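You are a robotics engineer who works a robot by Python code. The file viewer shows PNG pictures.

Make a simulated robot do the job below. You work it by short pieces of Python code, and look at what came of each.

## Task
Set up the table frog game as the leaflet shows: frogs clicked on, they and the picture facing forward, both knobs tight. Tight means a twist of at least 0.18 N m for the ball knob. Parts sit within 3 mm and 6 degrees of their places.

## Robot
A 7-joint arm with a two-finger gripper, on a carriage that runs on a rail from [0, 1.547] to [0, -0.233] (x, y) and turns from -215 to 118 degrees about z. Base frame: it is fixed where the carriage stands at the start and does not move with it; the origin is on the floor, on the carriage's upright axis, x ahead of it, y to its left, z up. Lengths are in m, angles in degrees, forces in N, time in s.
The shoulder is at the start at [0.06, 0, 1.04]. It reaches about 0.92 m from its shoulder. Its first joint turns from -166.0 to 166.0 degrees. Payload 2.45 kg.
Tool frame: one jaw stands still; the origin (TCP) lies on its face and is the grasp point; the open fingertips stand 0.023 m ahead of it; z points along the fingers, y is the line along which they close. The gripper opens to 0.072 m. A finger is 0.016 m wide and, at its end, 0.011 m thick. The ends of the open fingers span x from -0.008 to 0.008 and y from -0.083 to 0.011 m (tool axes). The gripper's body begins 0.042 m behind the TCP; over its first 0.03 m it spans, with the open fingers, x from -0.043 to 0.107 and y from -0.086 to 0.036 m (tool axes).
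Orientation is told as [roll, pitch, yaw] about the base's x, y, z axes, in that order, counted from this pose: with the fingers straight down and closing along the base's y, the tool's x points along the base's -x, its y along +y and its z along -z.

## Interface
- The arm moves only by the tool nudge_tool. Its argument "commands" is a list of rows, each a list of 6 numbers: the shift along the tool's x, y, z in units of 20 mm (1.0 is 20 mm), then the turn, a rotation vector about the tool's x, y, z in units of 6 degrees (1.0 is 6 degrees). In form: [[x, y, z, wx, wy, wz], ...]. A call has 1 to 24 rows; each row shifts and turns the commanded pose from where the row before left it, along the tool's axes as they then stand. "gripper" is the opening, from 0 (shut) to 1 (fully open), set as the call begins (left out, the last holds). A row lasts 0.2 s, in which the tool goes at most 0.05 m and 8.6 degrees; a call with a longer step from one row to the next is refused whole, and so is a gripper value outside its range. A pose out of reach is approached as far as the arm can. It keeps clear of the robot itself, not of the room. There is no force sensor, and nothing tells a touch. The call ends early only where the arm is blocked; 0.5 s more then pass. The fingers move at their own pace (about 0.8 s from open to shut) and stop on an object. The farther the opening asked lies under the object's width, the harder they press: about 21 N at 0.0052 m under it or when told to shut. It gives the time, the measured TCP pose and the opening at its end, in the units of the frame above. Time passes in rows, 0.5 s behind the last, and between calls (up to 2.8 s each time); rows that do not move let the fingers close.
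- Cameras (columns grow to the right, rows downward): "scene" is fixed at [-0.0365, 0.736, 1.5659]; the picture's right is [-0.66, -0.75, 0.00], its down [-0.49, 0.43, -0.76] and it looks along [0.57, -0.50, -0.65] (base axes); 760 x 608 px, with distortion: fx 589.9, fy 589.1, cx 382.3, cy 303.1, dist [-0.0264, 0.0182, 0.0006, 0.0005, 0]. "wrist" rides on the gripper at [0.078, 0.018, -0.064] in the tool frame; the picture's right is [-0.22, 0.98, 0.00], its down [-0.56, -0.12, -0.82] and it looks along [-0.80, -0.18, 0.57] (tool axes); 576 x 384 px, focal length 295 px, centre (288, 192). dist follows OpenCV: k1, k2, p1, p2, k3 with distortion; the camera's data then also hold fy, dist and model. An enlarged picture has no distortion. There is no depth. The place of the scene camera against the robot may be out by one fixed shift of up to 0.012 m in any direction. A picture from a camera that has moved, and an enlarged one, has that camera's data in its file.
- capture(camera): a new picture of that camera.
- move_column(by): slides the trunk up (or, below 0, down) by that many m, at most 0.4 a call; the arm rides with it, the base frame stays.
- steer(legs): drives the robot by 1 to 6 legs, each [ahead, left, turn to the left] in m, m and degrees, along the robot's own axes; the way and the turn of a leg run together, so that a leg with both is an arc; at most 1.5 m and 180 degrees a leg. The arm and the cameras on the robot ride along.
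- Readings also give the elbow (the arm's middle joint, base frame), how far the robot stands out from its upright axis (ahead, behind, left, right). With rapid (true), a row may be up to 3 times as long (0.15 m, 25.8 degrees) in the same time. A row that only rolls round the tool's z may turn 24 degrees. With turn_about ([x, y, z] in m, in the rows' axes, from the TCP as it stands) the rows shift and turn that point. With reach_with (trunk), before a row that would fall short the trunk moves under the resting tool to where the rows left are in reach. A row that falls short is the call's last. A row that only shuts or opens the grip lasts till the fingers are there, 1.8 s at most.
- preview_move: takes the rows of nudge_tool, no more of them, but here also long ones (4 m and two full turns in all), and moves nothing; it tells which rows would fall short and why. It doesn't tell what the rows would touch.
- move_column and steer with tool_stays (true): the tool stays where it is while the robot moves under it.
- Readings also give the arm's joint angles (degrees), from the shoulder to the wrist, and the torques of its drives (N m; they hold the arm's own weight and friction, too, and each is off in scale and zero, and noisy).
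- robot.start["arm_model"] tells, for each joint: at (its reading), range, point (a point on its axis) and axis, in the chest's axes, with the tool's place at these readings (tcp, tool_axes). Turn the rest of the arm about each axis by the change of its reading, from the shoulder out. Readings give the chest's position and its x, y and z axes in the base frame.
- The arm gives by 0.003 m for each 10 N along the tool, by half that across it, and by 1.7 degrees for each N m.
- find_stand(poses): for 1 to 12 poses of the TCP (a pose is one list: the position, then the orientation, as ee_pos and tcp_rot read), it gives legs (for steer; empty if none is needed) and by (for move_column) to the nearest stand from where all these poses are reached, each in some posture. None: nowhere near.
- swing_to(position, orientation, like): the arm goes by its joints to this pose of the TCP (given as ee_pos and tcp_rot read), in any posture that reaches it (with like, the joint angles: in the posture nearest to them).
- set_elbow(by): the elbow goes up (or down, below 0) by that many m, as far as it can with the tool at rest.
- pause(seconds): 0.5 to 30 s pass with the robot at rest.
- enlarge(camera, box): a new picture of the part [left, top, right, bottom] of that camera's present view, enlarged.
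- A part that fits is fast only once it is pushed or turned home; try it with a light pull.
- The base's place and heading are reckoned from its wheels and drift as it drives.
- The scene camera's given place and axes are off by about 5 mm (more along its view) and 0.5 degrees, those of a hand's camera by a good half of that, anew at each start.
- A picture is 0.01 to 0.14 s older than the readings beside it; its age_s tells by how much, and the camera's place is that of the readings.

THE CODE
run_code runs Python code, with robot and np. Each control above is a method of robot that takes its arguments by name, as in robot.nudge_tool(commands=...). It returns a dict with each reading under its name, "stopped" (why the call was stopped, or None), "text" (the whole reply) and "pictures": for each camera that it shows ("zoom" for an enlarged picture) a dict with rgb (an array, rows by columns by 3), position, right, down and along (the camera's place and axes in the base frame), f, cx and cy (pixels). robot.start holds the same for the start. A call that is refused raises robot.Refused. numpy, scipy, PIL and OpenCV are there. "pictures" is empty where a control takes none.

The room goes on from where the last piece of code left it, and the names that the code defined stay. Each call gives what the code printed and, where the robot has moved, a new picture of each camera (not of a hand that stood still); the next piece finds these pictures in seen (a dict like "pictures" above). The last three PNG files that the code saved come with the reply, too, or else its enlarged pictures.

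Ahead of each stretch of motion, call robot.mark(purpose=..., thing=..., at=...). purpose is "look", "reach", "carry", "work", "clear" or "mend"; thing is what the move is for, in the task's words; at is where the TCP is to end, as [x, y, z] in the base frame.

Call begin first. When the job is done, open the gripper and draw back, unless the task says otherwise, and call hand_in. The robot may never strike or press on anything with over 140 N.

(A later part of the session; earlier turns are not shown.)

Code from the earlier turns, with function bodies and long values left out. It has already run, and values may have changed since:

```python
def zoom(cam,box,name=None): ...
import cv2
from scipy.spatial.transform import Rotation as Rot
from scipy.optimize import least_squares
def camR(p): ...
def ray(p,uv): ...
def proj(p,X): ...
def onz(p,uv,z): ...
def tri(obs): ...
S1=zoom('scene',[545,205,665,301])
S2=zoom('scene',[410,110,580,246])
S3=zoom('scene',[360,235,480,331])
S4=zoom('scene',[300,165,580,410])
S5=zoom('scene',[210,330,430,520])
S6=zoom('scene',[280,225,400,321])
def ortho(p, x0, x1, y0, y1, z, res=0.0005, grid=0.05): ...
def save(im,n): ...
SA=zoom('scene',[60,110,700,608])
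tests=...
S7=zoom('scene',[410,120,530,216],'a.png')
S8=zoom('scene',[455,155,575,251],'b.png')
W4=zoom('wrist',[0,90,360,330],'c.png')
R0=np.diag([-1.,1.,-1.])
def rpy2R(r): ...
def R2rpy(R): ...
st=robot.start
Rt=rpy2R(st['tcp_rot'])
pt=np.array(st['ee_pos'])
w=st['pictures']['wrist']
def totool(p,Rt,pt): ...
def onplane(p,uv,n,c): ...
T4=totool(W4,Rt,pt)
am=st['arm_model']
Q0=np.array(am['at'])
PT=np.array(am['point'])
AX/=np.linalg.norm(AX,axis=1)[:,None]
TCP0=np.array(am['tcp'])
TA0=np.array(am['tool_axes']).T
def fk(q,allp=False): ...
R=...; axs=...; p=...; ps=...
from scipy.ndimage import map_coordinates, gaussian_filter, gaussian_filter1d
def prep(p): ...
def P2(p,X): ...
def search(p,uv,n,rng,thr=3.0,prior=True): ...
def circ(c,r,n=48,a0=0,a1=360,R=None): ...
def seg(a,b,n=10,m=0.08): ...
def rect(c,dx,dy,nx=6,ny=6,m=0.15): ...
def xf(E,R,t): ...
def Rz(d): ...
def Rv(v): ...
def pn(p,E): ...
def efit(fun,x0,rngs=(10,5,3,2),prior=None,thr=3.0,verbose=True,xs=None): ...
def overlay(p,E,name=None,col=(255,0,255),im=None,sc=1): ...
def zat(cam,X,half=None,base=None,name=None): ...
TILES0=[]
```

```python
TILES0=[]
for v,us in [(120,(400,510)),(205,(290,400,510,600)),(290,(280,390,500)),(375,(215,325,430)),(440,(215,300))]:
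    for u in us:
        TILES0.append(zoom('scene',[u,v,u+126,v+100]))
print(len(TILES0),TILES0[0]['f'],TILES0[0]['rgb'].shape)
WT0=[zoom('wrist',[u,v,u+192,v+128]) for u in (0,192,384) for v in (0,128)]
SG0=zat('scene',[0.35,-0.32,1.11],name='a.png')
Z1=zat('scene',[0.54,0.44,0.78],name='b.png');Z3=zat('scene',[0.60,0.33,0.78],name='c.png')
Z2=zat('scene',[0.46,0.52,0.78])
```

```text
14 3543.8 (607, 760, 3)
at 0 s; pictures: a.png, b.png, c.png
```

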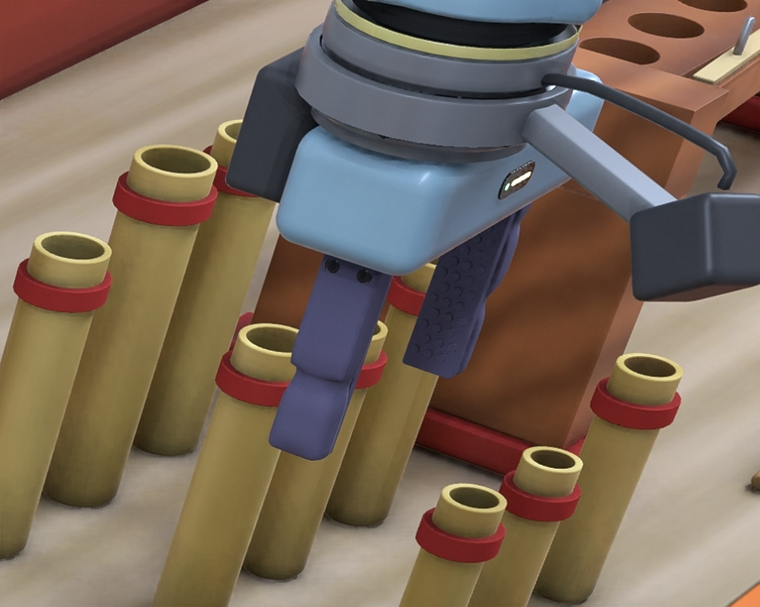

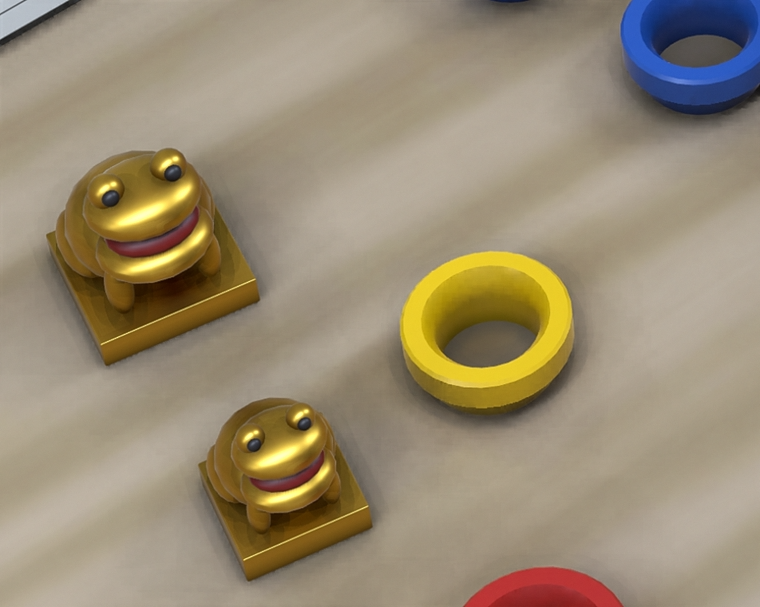

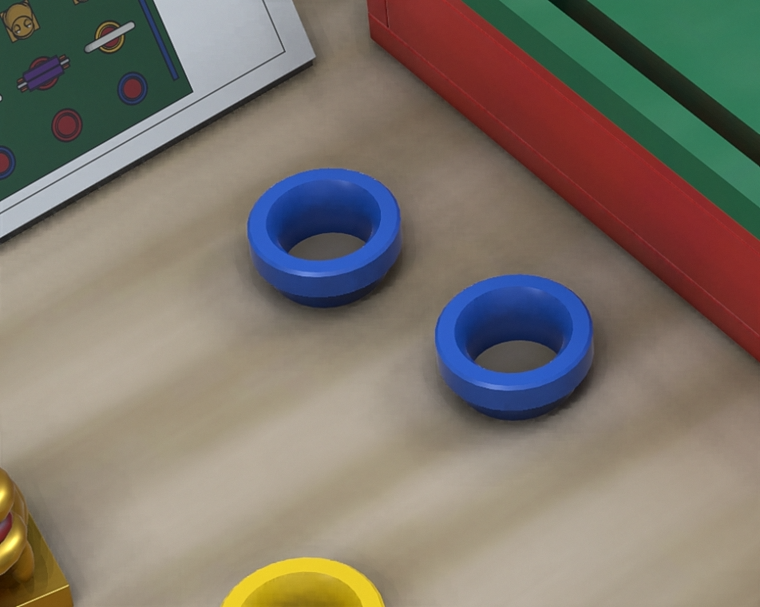

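```python
p=zoom('scene',[92,222,182,294],'a.png')
Z4=zoom('scene',[290,395,425,503],'b.png')
p=zoom('scene',[95,250,140,286],'c.png')
```

```text
at 0 s; pictures: a.png, b.png, c.png
```

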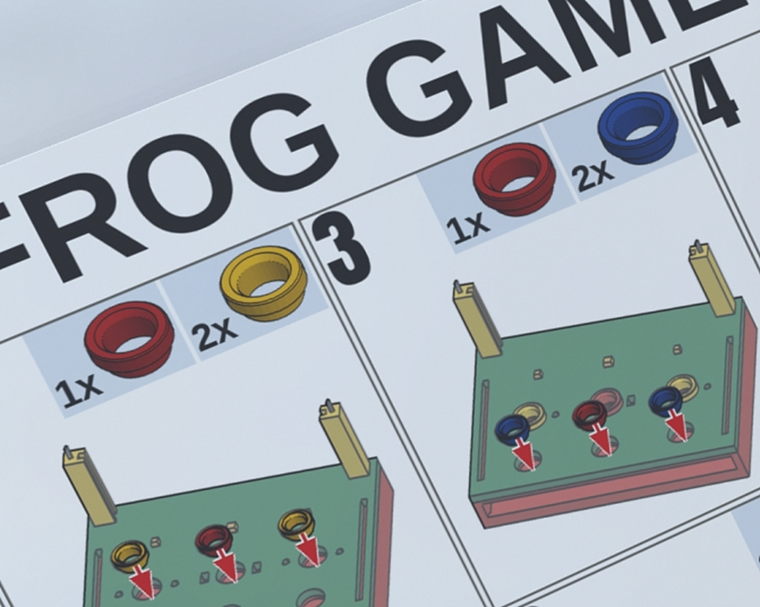

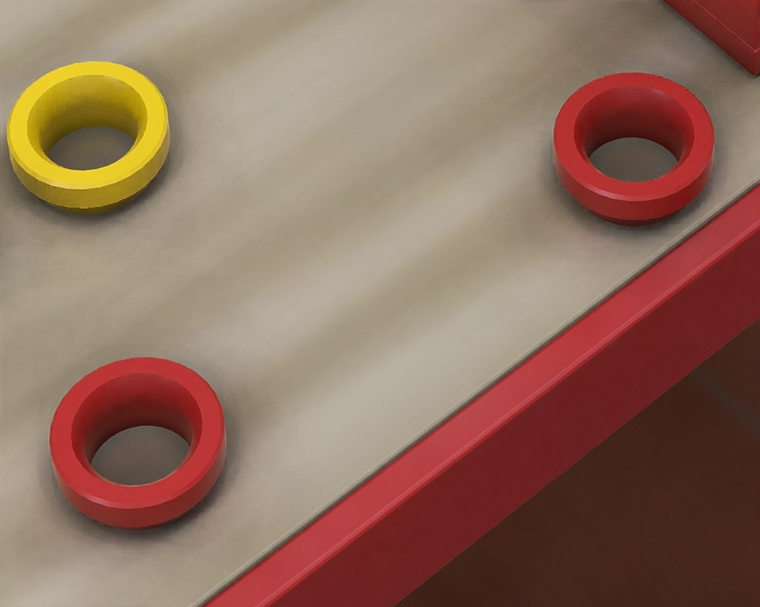

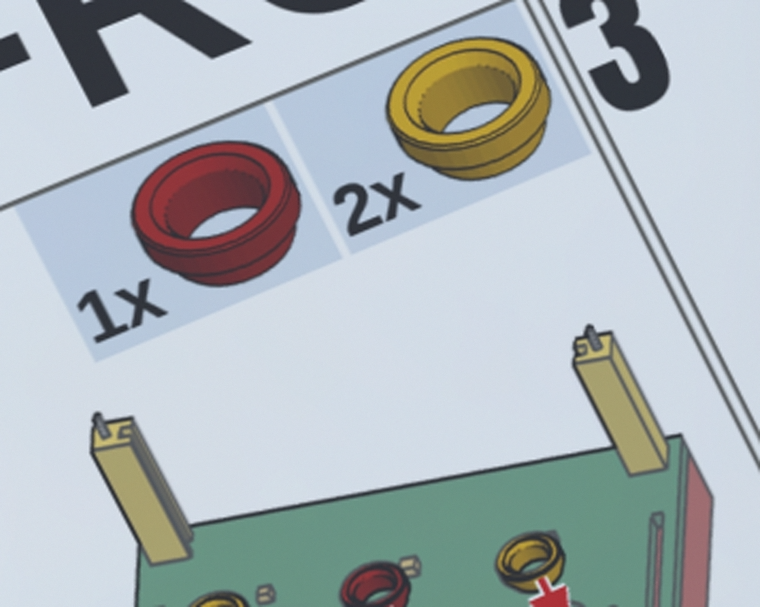

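```python
def board_parts(d):
    # d: xm,xf,yh,rh,ds,rs,yr,rdx,rdy,ys,sx,sl,sw,L,Wd
    xm,xfr,yh,rh,ds,rs,yr,rdx,rdy,ys,sx,sl,sw,L,Wd=d
    P={}
    for nm,s in(('L',1),('C',0),('R',-1)):
        P['m'+nm]=circ([xm,s*yh,0],rh,40);P['f'+nm]=circ([xfr,s*yh,0],rh,40)
    for nm,s in(('L',1),('R',-1)):
        P['hi'+nm]=circ([xm,s*(yh-ds),0],rs,16);P['ho'+nm]=circ([xm,s*(yh+ds),0],rs,16)
        P['r'+nm]=rect([xm,s*yr,0],rdx,rdy,5,3,0.2)
        P['s'+nm]=rect([sx,s*ys,0],sl,sw,24,3,0.2)
        P['e'+nm]=seg([-L/2,s*Wd/2,0],[L/2-0.04,s*Wd/2,0],24)
    P['eF']=seg([-L/2,-Wd/2,0],[-L/2,Wd/2,0],30);P['eB']=seg([L/2,-Wd/2+0.03,0],[L/2,Wd/2-0.05,0],30)
    return P
d0=np.array([-0.019,-0.104,0.1155,0.0198,0.0383,0.005,0.0363,0.019,0.011,0.1853,-0.024,0.201,0.009,0.311,0.402])
def f(x):
    E=xf(np.vstack(list(board_parts(x[3:]).values())),Rz(x[2]),np.array([x[0],x[1],0.828]))
    return [(p,E) for p in TILES0[2:9]+TILES0[10:12]]
x=efit(f,np.r_[0.564,0.047,0.2,d0],rngs=(10,6,3,2))
print(x[:3]);print(x[3:]*1000);print(efit.sd*1000)
xb=x
save(np.hstack([overlay(TILES0[3],f(x)[0][1]),overlay(TILES0[7],f(x)[0][1])]),'a.png')
```

```text
n 717 rms 0.23
[0.5643 0.0473 0.2867]
[ -19.8587 -104.9743  115.6975   19.9174   38.2044    4.9995   36.2723   18.9187   10.9661  185.0618  -24.9092  201.2796    9.1385  310.1676  402.3154]
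[0.0157 0.0083 3.8534 0.0195 0.0214 0.0118 0.0077 0.0218 0.015  0.0315 0.0699 0.062  0.0128 0.0406 0.0746 0.0244 0.0314 0.0388]
at 0 s; pictures: a.png
```

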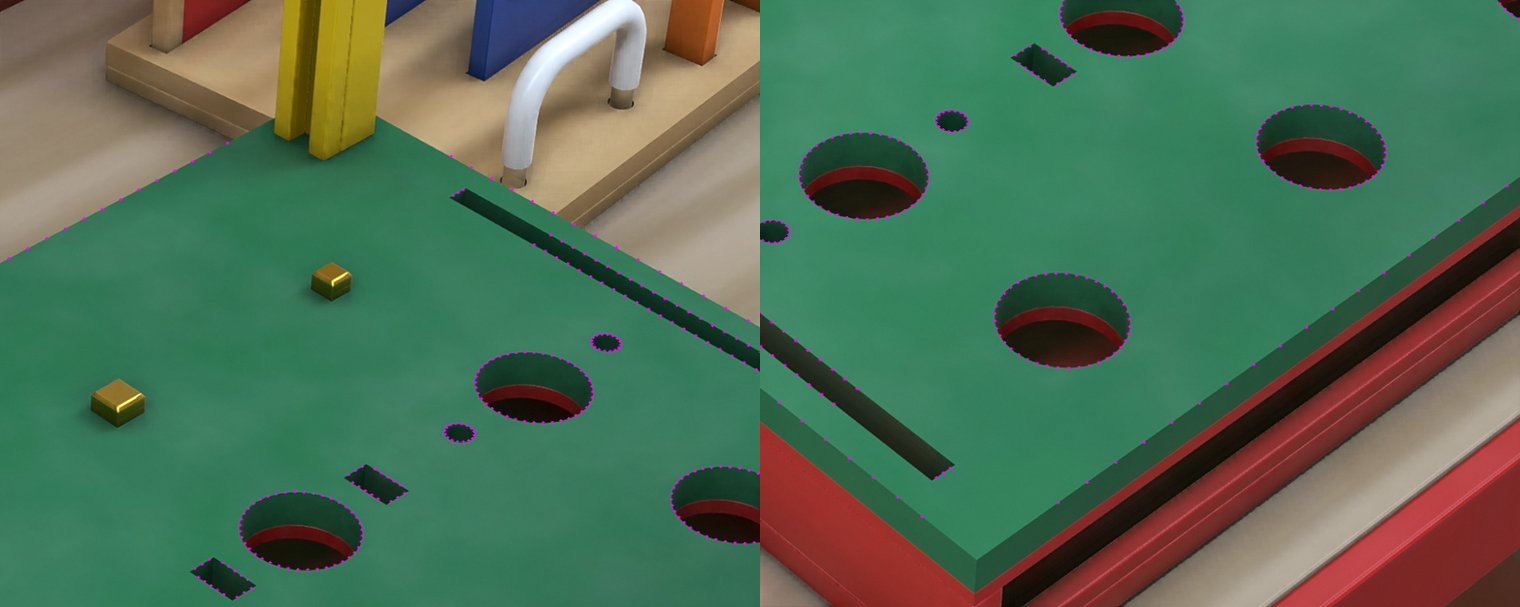

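```python
def repose(p,pos,R):
    prep(p);q=dict(p);q['position']=np.array(pos,float);q['right'],q['down'],q['along']=R[:,0].copy(),R[:,1].copy(),R[:,2].copy();return q
dn=np.array([-0.020,-0.105,0.115,0.01985,0.038,0.005,0.036,0.019,0.011,0.184,-0.025,0.201,0.009,0.310,0.400])
free=[0,1,3,4,5,6,7,8,9,10,11,12,13,14]
def f(x):
    d=dn.copy();d[free]=x[6:]
    E=xf(np.vstack(list(board_parts(d).values())),Rz(x[5])@Rv([x[3],x[4],0]),x[:3])
    return [(p,E) for p in TILES0[2:9]+TILES0[10:12]]
x=efit(f,np.r_[0.5643,0.0473,0.828,0,0,0.287,dn[free]],rngs=(10,6,3,2))
print(x[:6]);print(x[6:]*1000);print(efit.sd*1000)
xS=x.copy()
dB=dn.copy();dB[free]=x[6:]
BP=board_parts(dB);EB=np.vstack(list(BP.values()))
def f(x):
    E=xf(EB,Rz(x[5])@Rv([x[3],x[4],0]),x[:3])
    return [(p,E) for p in WT0[4:6]]
x=efit(f,np.r_[0.5643,0.0473,0.828,0,0,0.287],rngs=(14,8,4,2))
print(x,efit.sd)
save(np.vstack([overlay(p,E) for p,E in f(x)]),'a.png')
```

```text
n 716 rms 0.14
[ 0.5625  0.0498  0.8305 -0.1328  0.2882  0.1654]
[ -20.062  -105.1208   19.8637   38.0004    4.9889   35.9933   18.9326   10.9006  184.0271  -25.0289  201.3852    9.0912  310.3922  400.0865]
[ 0.179   0.1872  0.2095 15.491  16.9418 11.965   0.028   0.0606  0.0084  0.0212  0.0144  0.0271  0.0679  0.0535  0.0211  0.0434  0.1229  0.0236  0.1575
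  0.0523]
n 207 rms 0.18
[ 0.5666  0.0467  0.8284  0.1811  0.4964 -0.0663] [0.0001 0.0001 0.0001 0.0281 0.0168 0.0149]
at 0 s; pictures: a.png
```

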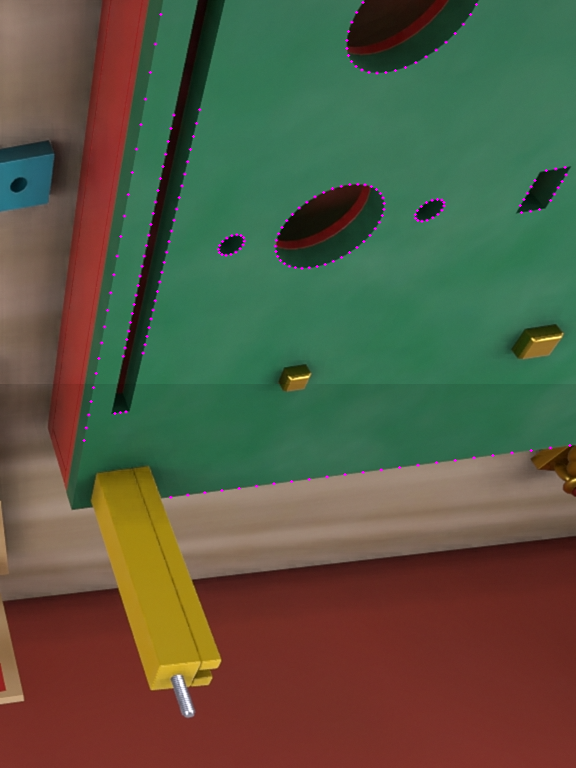

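```python
dB=np.array([-0.020,-0.105,0.115,0.01987,0.038,0.005,0.036,0.019,0.011,0.184,-0.025,0.2012,0.0091,0.310,0.400])
BP=board_parts(dB);EB=np.vstack(list(BP.values()))
OB=np.array([0.564,0.047,0.829])
EW=xf(EB,np.eye(3),OB)
sc0=robot.start['pictures']['scene']
def f(x):
    return [(repose(p,sc0['position']+x[:3],Rv(x[3:])@camR(sc0)),EW) for p in TILES0[2:9]+TILES0[10:12]]
x=efit(f,[0.0,0,0,0.1,-0.2,-0.2],rngs=(14,8,4,2))
print(x,efit.sd)
SPOS=sc0['position']+x[:3];SR=Rv(x[3:])@camR(sc0)
def SW(p): return repose(p,SPOS,SR)
SC=SW(sc0)
def zs(X,half=63,name=None): return SW(zat('scene',X,half,SC,name))
S1,S2,S3,S4,S5,S6,S7,S8,Z1,Z2,Z3,Z4,SG0,SA=[SW(p) for p in (S1,S2,S3,S4,S5,S6,S7,S8,Z1,Z2,Z3,Z4,SG0,SA)]
TILES0=[SW(p) for p in TILES0]
# table height from the board's near corner
def vert(p,uv,xy):
    o,d=ray(p,uv);t=(np.array(xy)-o[:2])@d[:2]/(d[:2]@d[:2]);return o+t*d
Zc=zs([0.41,0.26,0.79],40,'a.png')
Zr=zs([0.40,0.30,0.78],25,'b.png')
Zb=zs([0.56,0.31,0.78],25,'c.png')
```

```text
n 716 rms 0.15
[ 0.001  -0.0026 -0.0033  0.1053 -0.2509 -0.1883] [0.0001 0.0001 0.0002 0.0057 0.0062 0.0047]
at 0 s; pictures: a.png, b.png, c.png
```

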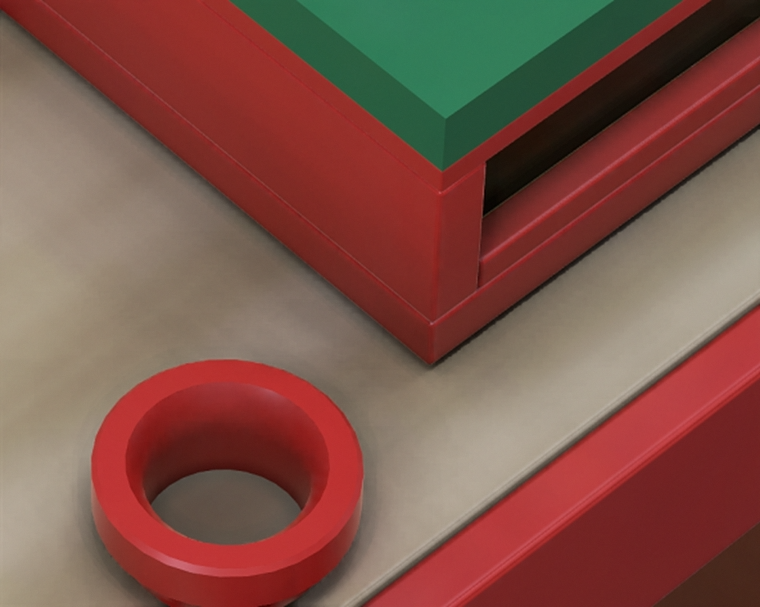

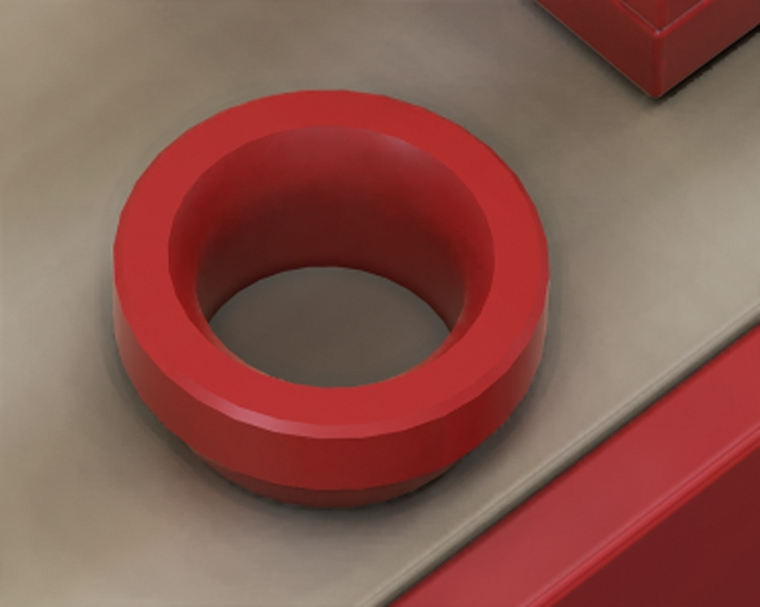

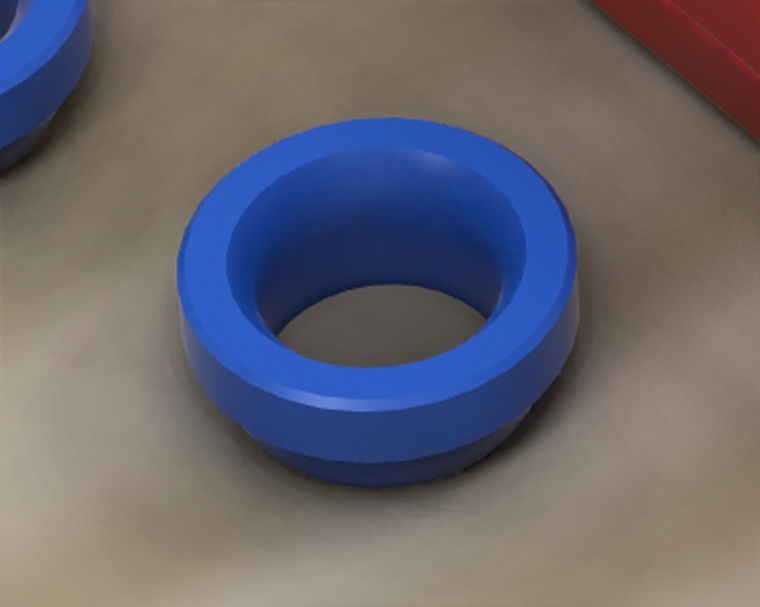

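```python
for uv in [(445,119),(443,172),(441,191),(432,323),(431,365)]: print(vert(Zc,uv,[0.409,0.247]))
ZT=0.759
def az(p,c): d=np.array(p['position'])[:2]-np.array(c)[:2]; return np.degrees(np.arctan2(d[1],d[0]))
for P,top,L,Rr,fb,bb,ib,ti in [(Zr,((331,126),(331,387)),(114,262),(549,262),(331,490),(331,508),(331,266),None),(Zb,((384,148),(368,367)),(178,270),(579,270),(362,462),(372,487),(388,284),None)]:
    for zt in (0.780,0.783,0.786):
        a=onz(P,top[0],zt);b=onz(P,top[1],zt);c=(a+b)/2
        ro=np.linalg.norm(onz(P,L,zt-0.001)-onz(P,Rr,zt-0.001))/2
        ZT=vert(Zc,(431,365),[0.409,0.247])[2]
        e=(P['position']-c);e[2]=0;e/=np.linalg.norm(e)
        print(zt,c,'ri',np.linalg.norm(a-b)/2,'ro',ro,'flange bottom z',vert(P,fb,(c+e*ro)[:2])[2],'rb',(onz(P,bb,ZT)-c)@e,'rin',-(onz(P,ib,ZT)-c)@e)
```

```text
[0.4091 0.2471 0.829 ]
[0.4089 0.2469 0.8151]
[0.409 0.247 0.81 ]
[0.4091 0.247  0.7739]
[0.4088 0.2468 0.7621]
0.78 [0.4073 0.2998 0.78  ] ri 0.01792450839916964 ro 0.02388337622535697 flange bottom z 0.7698312955303268 rb 0.0205095901983251 rin 0.012551726362587523
0.783 [0.4056 0.3014 0.783 ] ri 0.017855799465399187 ro 0.02379194235331806 flange bottom z 0.7728704300348552 rb 0.018133707628057976 rin 0.014927608932854644
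0.786 [0.4039 0.3031 0.786 ] ri 0.017787090531628816 ro 0.023700508481279203 flange bottom z 0.7759095645393835 rb 0.01575782505779093 rin 0.01730349150312169
0.78 [0.5666 0.3046 0.78  ] ri 0.017864965917425434 ro 0.023999528612425946 flange bottom z 0.7704495348165028 rb 0.020621323876111538 rin 0.012060939785767735
0.783 [0.5643 0.3063 0.783 ] ri 0.01779648522424849 ro 0.023907650068645724 flange bottom z 0.7734862740721078 rb 0.01778783588003299 rin 0.014894427781846282
0.786 [0.5619 0.3079 0.786 ] ri 0.017728004531071557 ro 0.023815771524865456 flange bottom z 0.776523013327713 rb 0.014954347883954352 rin 0.01772791577792492
at 0 s; pictures: none, as the robot has not moved
```

```python
ZT=0.762
def ring_edges(p,c,R=np.eye(3),lower=False):
    # c: centre of the top face
    d=R.T@(np.array(p['position'])-c);a=np.degrees(np.arctan2(d[1],d[0]))
    E=[circ([0,0,0],0.01785,40),circ([0,0,-0.0003],0.0233,14,a+130,a+230),circ([0,0,-0.010],0.0239,16,a-70,a+70)]
    return xf(np.vstack(E),R,np.array(c))
RINGS={}
for n,uv in dict(y1=(334,278),y2=(132,518),r1=(645,284),r2=(362,452),b1=(447,124),b2=(346,66)).items():
    c=onz(S5,uv,0.783);p=zs(c,45)
    x=efit(lambda x:[(p,ring_edges(p,np.r_[x,0.783]))],c[:2],rngs=(12,6,3));RINGS[n]=np.r_[x,0.783];print(n,x)
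overlay(p,ring_edges(p,RINGS[n]),'a.png')
for n,P,uvs in [('big',Z1,[(47,236),(104,345),(257,279)]),('small',Z1,[(199,463),(246,561),(370,507)]),('far',S6,[(138,351),(166,411),(252,389)])]:
    for z in (0.772,0.774):
        c=np.array([onz(P,u,z) for u in uvs]);print(n,z,c.ravel(),np.linalg.norm(c[1]-c[0]),np.linalg.norm(c[2]-c[1]),np.degrees(np.arctan2(*(c[0]-c[1])[1::-1])),np.degrees(np.arctan2(*(c[1]-c[2])[1::-1]))-90)
print(onz(Z1,(109,366),ZT),onz(Z1,(250,580),ZT),onz(S6,(169,433),ZT))
Zf=zs([0.80,0.225,0.785],25,'b.png')
print('leaflet corner',onz(Z3,(314,63),ZT), 'wall',onz(S6,(20,238),ZT),onz(S6,(510,2),ZT))
```

```text
n 70 rms 0.28
y1 [0.5168 0.4198]
n 70 rms 0.38
y2 [0.4653 0.5731]
n 69 rms 0.31
r1 [0.4056 0.3014]
n 69 rms 0.37
r2 [0.4222 0.4716]
n 70 rms 0.27
b1 [0.5642 0.3062]
n 70 rms 0.27
b2 [0.6402 0.3214]
big 0.772 [0.6327 0.4929 0.772  0.5876 0.5013 0.772  0.5789 0.4563 0.772 ] 0.04588674268832968 0.04584866418733082 -10.530987646098708 -10.964324053735481
big 0.774 [0.6311 0.4935 0.774  0.5861 0.5019 0.774  0.5774 0.457  0.774 ] 0.04577066597128376 0.04573268379499943 -10.530987646098913 -10.964324053735481
small 0.772 [0.5357 0.503  0.772  0.5005 0.5108 0.772  0.4928 0.4765 0.772 ] 0.03597488433901813 0.03513928547728848 -12.37559014345385 -12.659371209839449
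small 0.774 [0.5342 0.5036 0.774  0.4992 0.5113 0.774  0.4915 0.4771 0.774 ] 0.03588388100721609 0.035050395905735186 -12.375590143453936 -12.659371209839392
far 0.772 [0.8313 0.2026 0.772  0.7984 0.2146 0.772  0.7885 0.186  0.772 ] 0.03499243027143129 0.030298790518809345 -20.097510294429313 -19.014247725092915
far 0.774 [0.8291 0.2039 0.774  0.7963 0.2159 0.774  0.7865 0.1873 0.774 ] 0.034903912189968155 0.030222145633427556 -20.097510294429235 -19.01424772509256
[0.5881 0.5012 0.762 ] [0.5015 0.5104 0.762 ] [0.7987 0.2142 0.762 ]
leaflet corner [0.7207 0.2687 0.762 ] wall [0.9244 0.1891 0.762 ] [ 0.925 -0.042  0.762]
at 0 s; pictures: a.png, b.png
```

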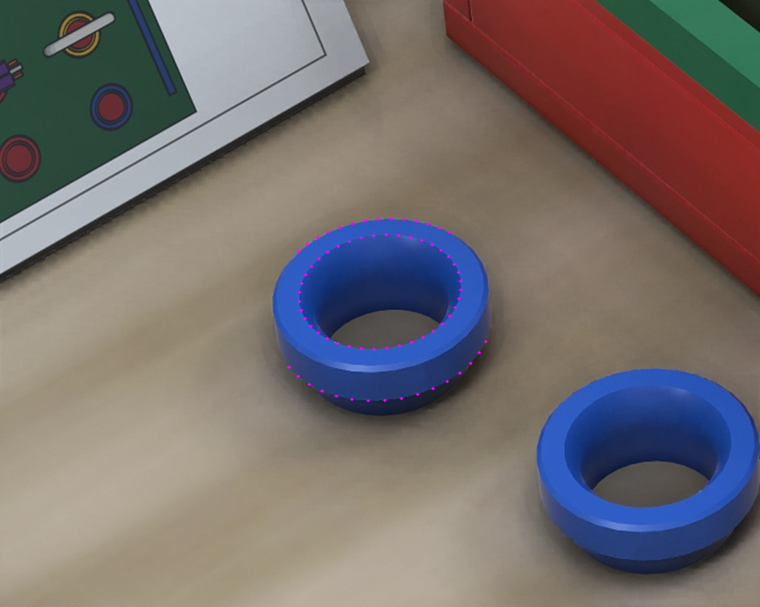

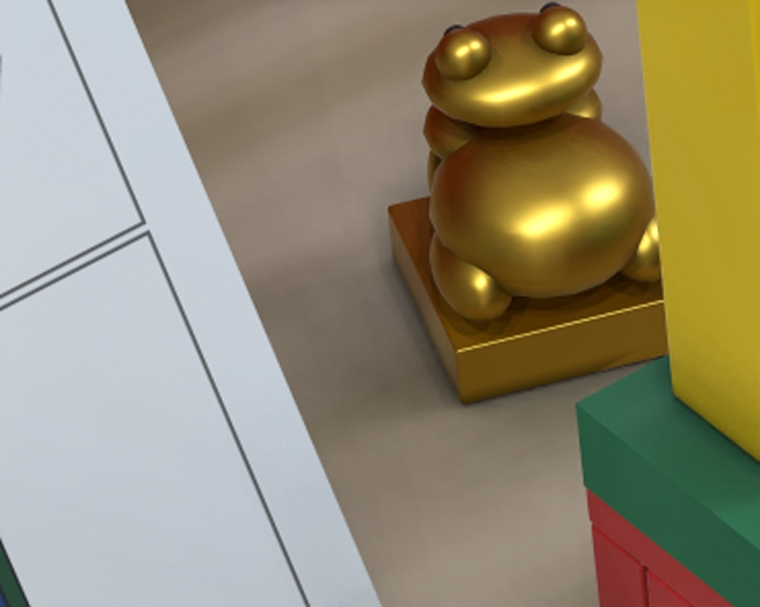

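```python
LOG=[]
def note_state(r):
    global ST
    ST=r;LOG.append({k:v for k,v in r.items() if k!='pictures'})
    print('t',r['clock'],'p',r['ee_pos'],'rpy',r['tcp_rot'],'w',r['grip_width'],'q',r['joint angles'],'stop',r['stopped'])
    return r
robot.mark(purpose='reach',thing='red ring',at=[0.35,-0.14,1.098])
r=note_state(robot.steer(legs=[[0,0.15,0]]))
print(r['text']);print(r['pictures'].keys())
```

```text
t 1.6 p [0.3503, -0.1421, 1.0987] rpy [0.0, 0.1, 0.1] w 0.0718 q [47.4, 11.8, 2.8, 112.2, -18.6, 65.6, -62.1] stop None
clock: 1.6
ee_pos: [0.3503, -0.1421, 1.0987]
tcp_rot: [0.0, 0.1, 0.1]
grip_width: 0.0718
joint angles: [47.4, 11.8, 2.8, 112.2, -18.6, 65.6, -62.1]
joint torques: [-0.71, -12.4, 0.18, -7.25, 0.04, -0.03, -0.12]
elbow: [0.1415, 0.0584, 1.429]
trunk travel left (down, up): [-0.523, 0.067]
robot x, y, heading: [-0.004, 0.1489, 0.3]
stands out: [0.413, 0.228, 1.609, 0.591]
chest position: [0.0008, 0.1482, 1.0401]
chest axes: [[1.0, 0.0014, 0.0], [-0.0014, 1.0, -0.0002], [0.0, 0.0002, 1.0]]
dict_keys([])
at 2 s; pictures: scene, wrist
```

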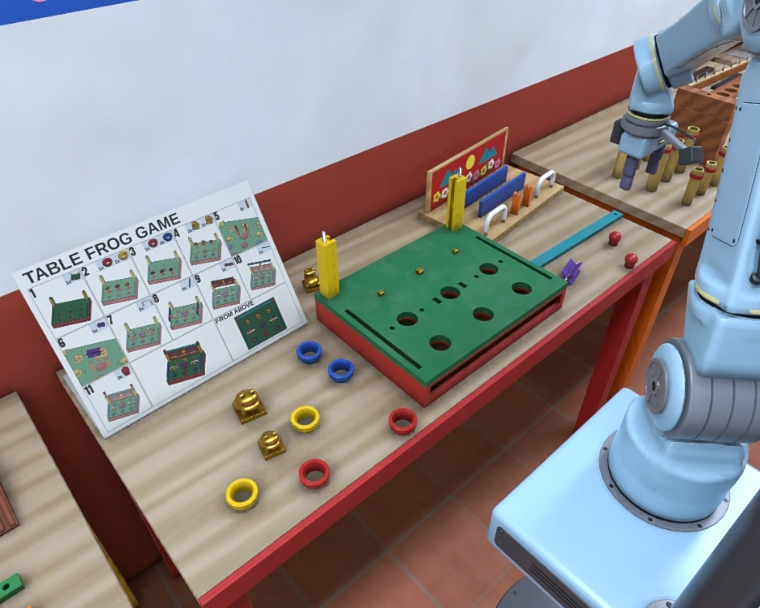

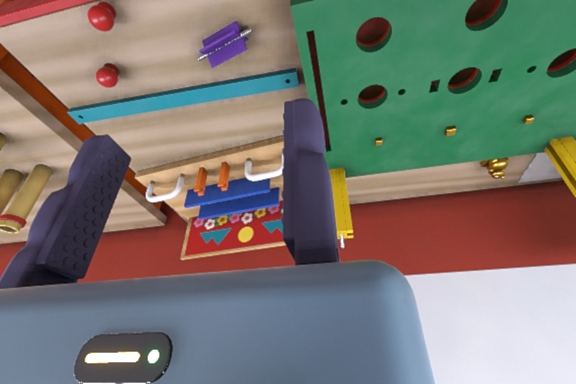

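```python
def T(R,t):
    M=np.eye(4);M[:3,:3]=R;M[:3,3]=t;return M
def Tread(r): return T(rpy2R(r['tcp_rot']),r['ee_pos'])
def Tcam(p): return T(camR(p),p['position'])
def wp(p,M): return repose(p,M[:3,3],M[:3,:3])
def dT(M,x): return T(Rv(x[3:6])@M[:3,:3],M[:3,3]+x[:3])
def show(M): return np.r_[M[:3,3]*1000,R2rpy(M[:3,:3])].round(2)
inv=np.linalg.inv
def wtiles(n=3,rows=(0,128)):
    return [zoom('wrist',[u,v,u+192,v+128]) for v in rows for u in (0,192,384)]
def raybox(o,X,lo,hi):
    d=X-o;d=np.where(abs(d)<1e-9,1e-9,d);t1=(np.array(lo)-o)/d;t2=(np.array(hi)-o)/d
    a=np.minimum(t1,t2).max(1);b=np.maximum(t1,t2).min(1);return (a<b)&(b>0)&(a<0.995)
def greenmask(p,uv,E):
    im=prep(p);_,n=pn(p,E);ok=np.zeros(len(uv),bool)
    for s in(-5,5):
        c=np.stack([map_coordinates(im[...,k],[uv[:,1]+s*n[:,1],uv[:,0]+s*n[:,0]],order=1,mode='nearest') for k in range(3)],-1)
        ok|=(c[:,1]>1.3*c[:,0])&(c[:,1]>1.1*c[:,2])&(c[:,1]>50)
    return ok
def handmask(Mtool,w,extra=()):
    Mi=inv(Mtool)
    def m(p,uv,E):
        o=Mi[:3,:3]@p['position']+Mi[:3,3];X=E[:,:3]@Mi[:3,:3].T+Mi[:3,3]
        h=raybox(o,X,[-.011,-.003,-.05],[.011,.015,.027])|raybox(o,X,[-.011,-w-.016,-.05],[.011,-w+.003,.027])|raybox(o,X,[-.045,-.088,-.12],[.03,.038,-.04])
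        for lo,hi in extra: h|=raybox(o,X,lo,hi)
        return ~h
    return m
w1=robot.capture(camera='wrist')
print(w1['text']);w1=w1['pictures']['wrist']
print(inv(Tread(ST))@Tcam(w1))
HE0=inv(Tread(robot.start))@Tcam(robot.start['pictures']['wrist']);print(HE0)
WT1=wtiles()
def wreg(tiles,M0,w,extra=(),rngs=(14,8,4,2),E=None,HE=None,prior=None):
    E=EW if E is None else E
    def f(x):
        M=dT(M0,x);hm=handmask(M@inv(HE0 if HE is None else HE),w,extra)
        return [(wp(p,M),E,lambda p,uv,E:greenmask(p,uv,E)&hm(p,uv,E)) for p in tiles]
    x=efit(f,np.zeros(6),rngs=rngs,prior=prior);return dT(M0,x),x
MC1,x=wreg(WT1,Tcam(w1),0.072);print(x,efit.sd)
MC0,x=wreg(WT0[4:6],Tcam(robot.start['pictures']['wrist']),0.072);print(x,efit.sd)
print(MC0,MC1,sep='\n')
SG1=zs([0.35,-0.17,1.10],45,'a.png')
WF1=zoom('wrist',[200,80,440,290],'b.png');WF2=zoom('wrist',[0,125,240,300],'c.png')
```

```text
taken
[[-0.2186 -0.5584 -0.8002  0.0778]
 [ 0.9758 -0.125  -0.1794  0.0181]
 [ 0.0001 -0.8201  0.5723 -0.0645]
 [ 0.      0.      0.      1.    ]]
[[-0.218  -0.559  -0.8     0.0768]
 [ 0.976  -0.126  -0.1779  0.016 ]
 [-0.0013 -0.8196  0.573  -0.0648]
 [ 0.      0.      0.      1.    ]]
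n 303 rms 0.21
[-0.0031 -0.0004 -0.0019 -0.0975 -0.43    0.0761] [0.0001 0.0001 0.0001 0.0164 0.0132 0.0109]
n 207 rms 0.20
[-0.0046  0.0009 -0.001  -0.1613 -0.4519  0.0898] [0.0001 0.0002 0.0002 0.0288 0.0171 0.0154]
[[ 0.2164  0.5541  0.8038  0.2693]
 [ 0.9763 -0.1228 -0.1782 -0.2736]
 [-0.0001  0.8233 -0.5675  1.1615]
 [ 0.      0.      0.      1.    ]]
[[ 0.2156  0.5541  0.804   0.2695]
 [ 0.9765 -0.1219 -0.1779 -0.1245]
 [-0.0005  0.8235 -0.5673  1.1614]
 [ 0.      0.      0.      1.    ]]
at 2 s; pictures: a.png, b.png, c.png
```

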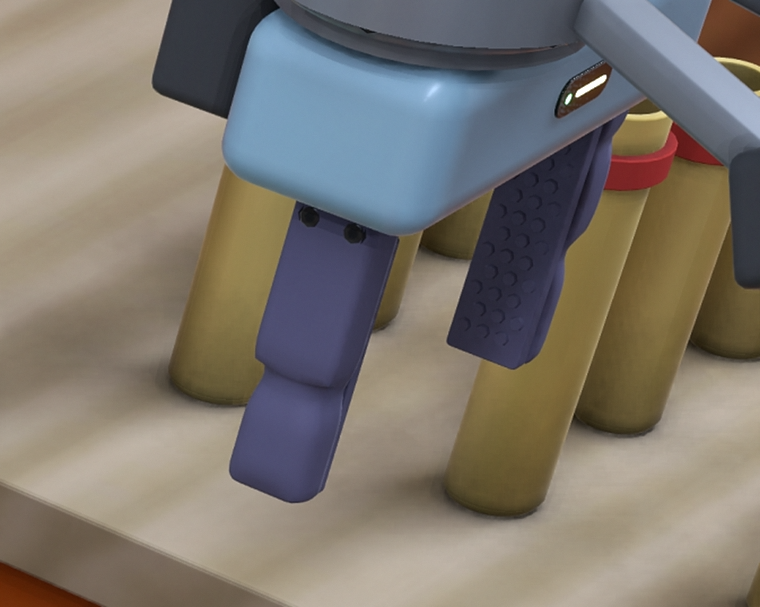

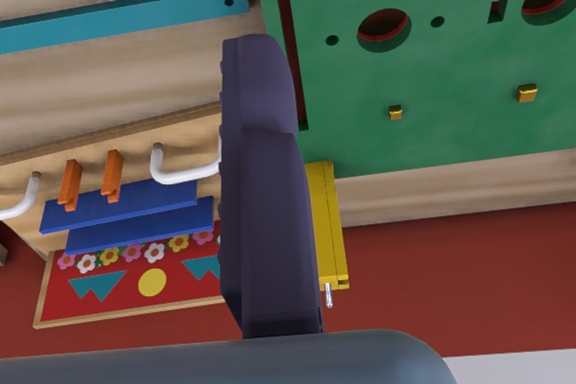

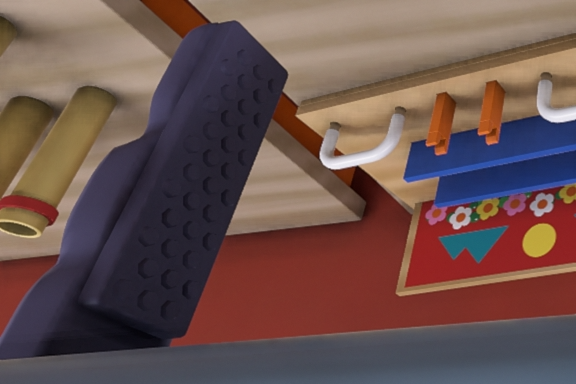

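```python
a=zs([0.35,-0.2,1.08],20,'a.png');b=zoom('wrist',[70,125,166,189],'b.png');c=zoom('wrist',[260,90,356,154],'c.png')
SG1b,WF3,WF4=a,b,c
for n,s,(wz,wuv) in [('mov near',(513,368),(WF2,(237,21))),('mov far',(447,342),(WF2,(288,73))),('fix near',(322,490),(WF1,(223,41)))]:
    X,e=tri([(SG1,s),(wp(wz,MC1),wuv)]);print(n,X,e)
```

```text
mov near [ 0.3372 -0.2143  1.0745] [0.0002, 0.0002]
mov far [ 0.3521 -0.2146  1.0744] [0.0002, 0.0002]
fix near [ 0.3369 -0.1407  1.0744] [0.0001, 0.0001]
at 2 s; pictures: a.png, b.png, c.png
```

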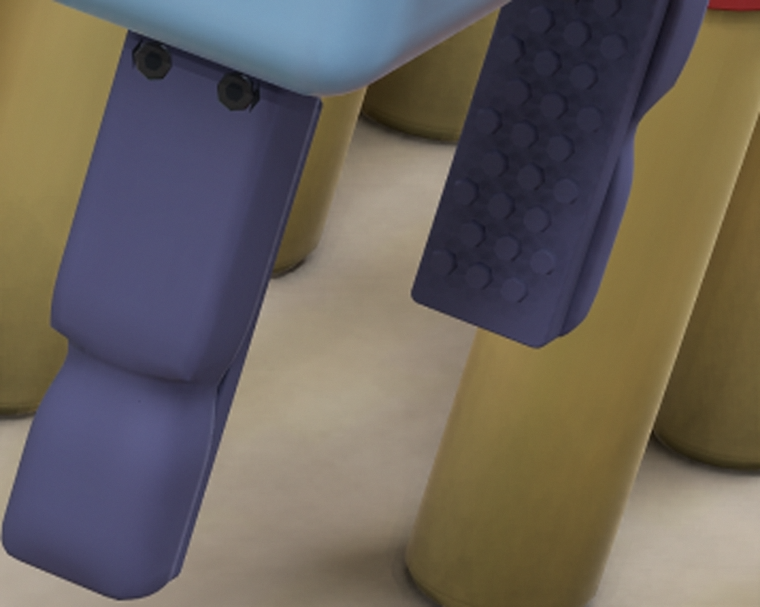

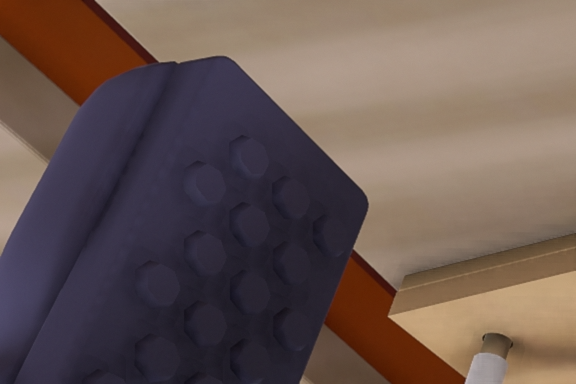

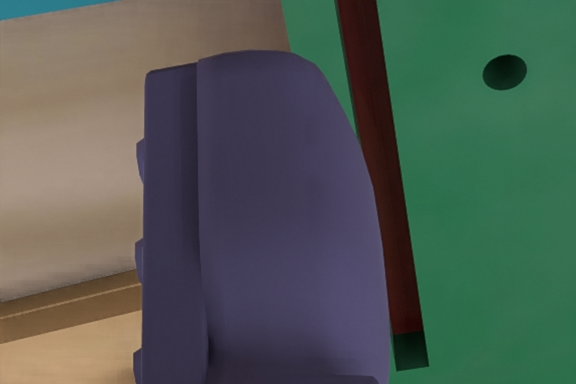

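```python
from scipy.spatial.transform import Slerp
HE=inv(T(rpy2R([0,0.1,0.05]),[0.3447,-0.1417,1.0974]))@MC1
print(HE)
for uv in [(205,25),(155,95),(145,135),(88,175),(60,255),(10,325)]: print(onplane(wp(WF2,HE),uv,[1,0,0],0.005))
OFF=np.array([0.0056,-0.0004,0.0013])   # base reading = W + OFF
CMD=T(rpy2R([0,0.1,0.05]),[0.3504,-0.1418,1.0983])  # commanded pose, base frame
def PW(p,rpy=(0,0,0)):
    return T(rpy2R(rpy) if np.ndim(rpy)==1 else np.array(rpy),np.array(p,float)+OFF)
def lerpT(A,B,s):
    w=Rot.from_matrix(A[:3,:3].T@B[:3,:3]).as_rotvec()
    return T(A[:3,:3]@Rot.from_rotvec(w*s).as_matrix(),A[:3,3]*(1-s)+B[:3,3]*s)
def distT(A,B):
    dp=np.linalg.norm(A[:3,3]-B[:3,3]);da=np.degrees(Rot.from_matrix(A[:3,:3].T@B[:3,:3]).magnitude())
    return max(dp,da*0.048/8.2)
def plan(wps,start=None,vs=None,acc=0.022,blend=0.04,vmax=0.047):
    """wps: poses; vs: speed limit (m/row) on the leg that ends at each pose; blend: number or list per corner"""
    K=[CMD if start is None else start]+list(wps);n=len(wps)
    vs=[vmax]*n if vs is None else [vmax if v is None else v for v in vs]
    bl=[blend]*n if np.isscalar(blend) else list(blend)+[0]
    D=[];V=[];prev=K[0]
    for i in range(1,n+1):
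        L=distT(K[i-1],K[i])
        if i<n:
            L2=distT(K[i],K[i+1]);b1=min(bl[i-1],L*(0.5 if i>1 else 0.7));b2=min(bl[i-1],L2*(0.5 if i<n-1 else 0.7))
            a=lerpT(K[i],K[i-1],b1/max(L,1e-9));b=lerpT(K[i],K[i+1],b2/max(L2,1e-9))
        else: a=K[i]
        m=max(2,int(distT(prev,a)/0.001)+1)
        for s in np.linspace(0,1,m,endpoint=False): D.append(lerpT(prev,a,s));V.append(vs[i-1])
        if i<n:
            for s in np.linspace(0,1,24,endpoint=False):
                D.append(lerpT(lerpT(a,K[i],s),lerpT(K[i],b,s),s));V.append(min(vs[i-1] if s<.5 else vs[i],max(0.004,1.1*np.sqrt(acc*max(min(b1,b2),1e-4))*1.4)))
            prev=b
    D.append(K[-1]);V.append(vs[-1])
    ds=np.array([distT(D[i],D[i+1]) for i in range(len(D)-1)]);v=np.array(V,float);v[0]=v[-1]=0.0005
    for i in range(len(ds)): v[i+1]=min(v[i+1],np.sqrt(v[i]**2+2*acc*ds[i]))
    for i in range(len(ds)-1,-1,-1): v[i]=min(v[i],np.sqrt(v[i+1]**2+2*acc*ds[i]))
    t=np.r_[0,np.cumsum(2*ds/(v[1:]+v[:-1])+1e-9)];N=max(1,int(np.ceil(t[-1]-0.05)))
    out=[]
    for tt in np.linspace(0,t[-1],N+1)[1:]:
        j=min(np.searchsorted(t,tt,side='right')-1,len(ds)-1);out.append(lerpT(D[j],D[j+1],np.clip((tt-t[j])/(t[j+1]-t[j]),0,1)))
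    return out
def torows(poses,start=None):
    A=CMD if start is None else start;rows=[]
    for B in poses:
        d=A[:3,:3].T@(B[:3,3]-A[:3,3]);w=np.degrees(Rot.from_matrix(A[:3,:3].T@B[:3,:3]).as_rotvec())
        rows.append([round(float(v),5) for v in np.r_[d/0.02,w/6]]);A=B
    return rows
def runrows(poses,grip=None,**kw):
    global CMD
    for i in range(0,len(poses),24):
        ch=poses[i:i+24];a=dict(commands=torows(ch),**kw)
        if grip is not None and i==0: a['gripper']=float(np.clip(grip/0.072,0,1))
        r=note_state(robot.nudge_tool(**a));CMD=ch[-1].copy();M=Tread(r)
        print('  rows',len(ch),'read-cmd mm',((M[:3,3]-CMD[:3,3])*1000).round(1),'deg',np.degrees(Rot.from_matrix(M[:3,:3]@CMD[:3,:3].T).as_rotvec()).round(2),'tq',r['joint torques'])
        if r['stopped']: print(r['text']);raise RuntimeError('stopped')
    return r
def go(wps,grip=None,**kw): return runrows(plan(wps,**kw),grip)
def setgrip(w,n=1): return runrows([CMD]*n,w)
def pre(wps,**kw):
    ps=plan(wps,**kw);rows=torows(ps,kw.get('start'));print(len(rows),'rows');print(robot.preview_move(commands=rows[:24])['text']);return ps
c=RINGS['r1']
ps=pre([PW([0.40,0.29,0.90]),PW([c[0],c[1]+0.0255,0.825])],blend=0.06)
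print(np.array([show(p) for p in ps]))
```

```text
[[-0.2165 -0.5525 -0.8049  0.0753]
 [ 0.9763 -0.1224 -0.1786  0.0173]
 [ 0.0001 -0.8244  0.5659 -0.0639]
 [ 0.      0.      0.      1.    ]]
[ 0.005  -0.0836  0.0271]
[ 0.005  -0.0868  0.0101]
[ 0.005  -0.0842  0.0008]
[ 0.005  -0.092  -0.0063]
[ 0.005  -0.0886 -0.0213]
[ 0.005  -0.0909 -0.0321]
14 rows
every row is in reach
[[ 351.72 -131.5  1093.6    -0.      0.1     0.05]
 [ 355.56 -101.51 1079.9    -0.      0.09    0.05]
 [ 360.94  -59.39 1060.67   -0.      0.08    0.04]
 [ 366.35  -17.12 1041.36   -0.      0.07    0.04]
 [ 371.76   25.15 1022.06   -0.      0.06    0.03]
 [ 377.17   67.42 1002.76   -0.      0.05    0.03]
 [ 382.58  109.69  983.46   -0.      0.04    0.02]
 [ 387.99  151.96  964.15   -0.      0.03    0.02]
 [ 393.4   194.23  944.85   -0.      0.02    0.01]
 [ 398.81  236.5   925.53   -0.      0.01    0.01]
 [ 403.91  275.6   900.64   -0.      0.      0.  ]
 [ 408.1   305.9   865.71   -0.      0.      0.  ]
 [ 410.42  321.46  836.51    0.      0.      0.  ]
 [ 411.17  326.48  826.3     0.      0.      0.  ]]
at 2 s; pictures: scene, wrist
```

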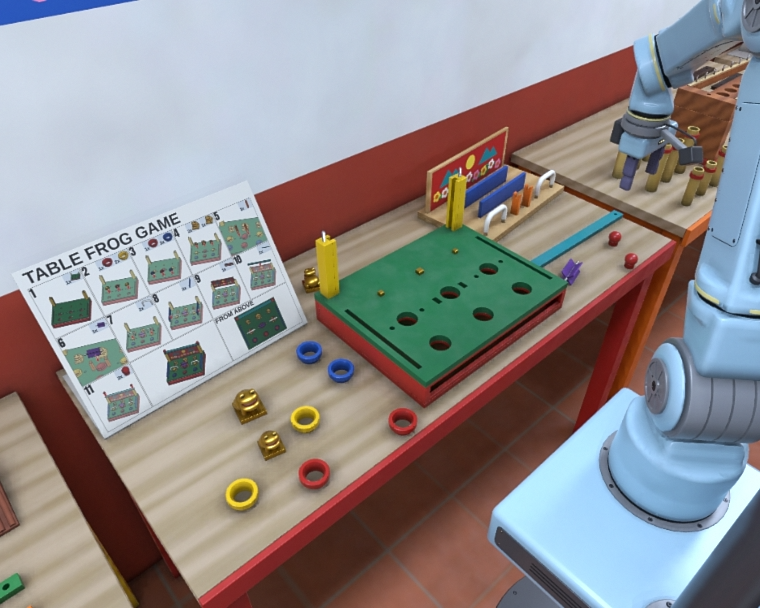

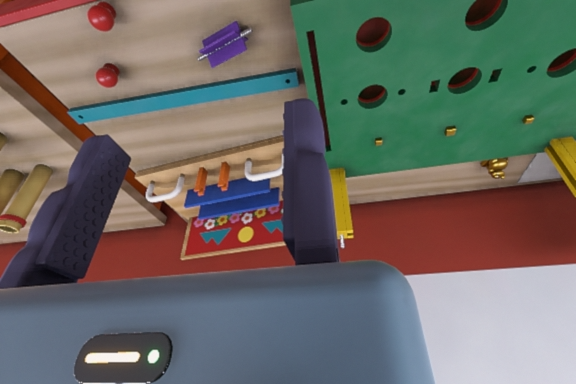

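```python
def scenepic(): return SW(robot.capture(camera='scene')['pictures']['scene'])
def Wtool(M=None):
    M=(CMD if M is None else M).copy();M[:3,3]-=OFF;return M
c=RINGS['r1']
robot.mark(purpose='reach',thing='red ring',at=list(c+[0,0.0255,0.0145]+OFF))
r=go([PW([0.403,0.315,0.915]),PW([c[0],c[1]+0.0255,0.862])],grip=0.055,blend=0.04)
WT=wtiles()
MC,x=wreg(WT,Wtool()@HE,0.055,rngs=(20,10,4,2));print(x,efit.sd)
print('tool W',show(MC@inv(HE)),'cmd',show(Wtool()),'read',show(Wtool(Tread(ST))))
overlay(wp(r['pictures']['wrist'],MC),np.vstack([EW,ring_edges(wp(WT[0],MC),c)]),'a.png',sc=2)
p=zs(Wtool()[:3,3]+[0,-0.02,-0.03],50,'b.png')
```

```text
t 4.9 p [0.4113, 0.3272, 0.8626] rpy [0.0, 0.1, 0.0] w 0.0548 q [-21.2, 36.3, 6.9, 128.4, -19.5, 18.6, 36.4] stop None
  rows 14 read-cmd mm [ 0.1  0.7 -0.7] deg [0.  0.1 0. ] tq [-0.68, -16.31, 0.56, -2.73, 0.1, 0.14, -0.16]
n 47 rms 0.12
[ 0.0011 -0.0012 -0.0019 -0.1518  0.1139 -0.0565] [0.0002 0.0002 0.0004 0.0834 0.035  0.0576]
tool W [406.53 325.41 859.99  -0.15   0.11  -0.06] cmd [405.57 326.88 862.     0.     0.     0.  ] read [405.7 327.6 861.3   0.    0.1   0. ]
Traceback (most recent call last):
  File "code23", line 11, in <module>
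    overlay(wp(r['pictures']['wrist'],MC),np.vstack([EW,ring_edges(wp(WT[0],MC),c)]),'a.png',sc=2)
               ~~~~~~~~~~~~~^^^^^^^^^
KeyError: 'wrist'
at 5 s; pictures: scene, wrist, 104_zoom.png, 105_zoom.png, 106_zoom.png
```

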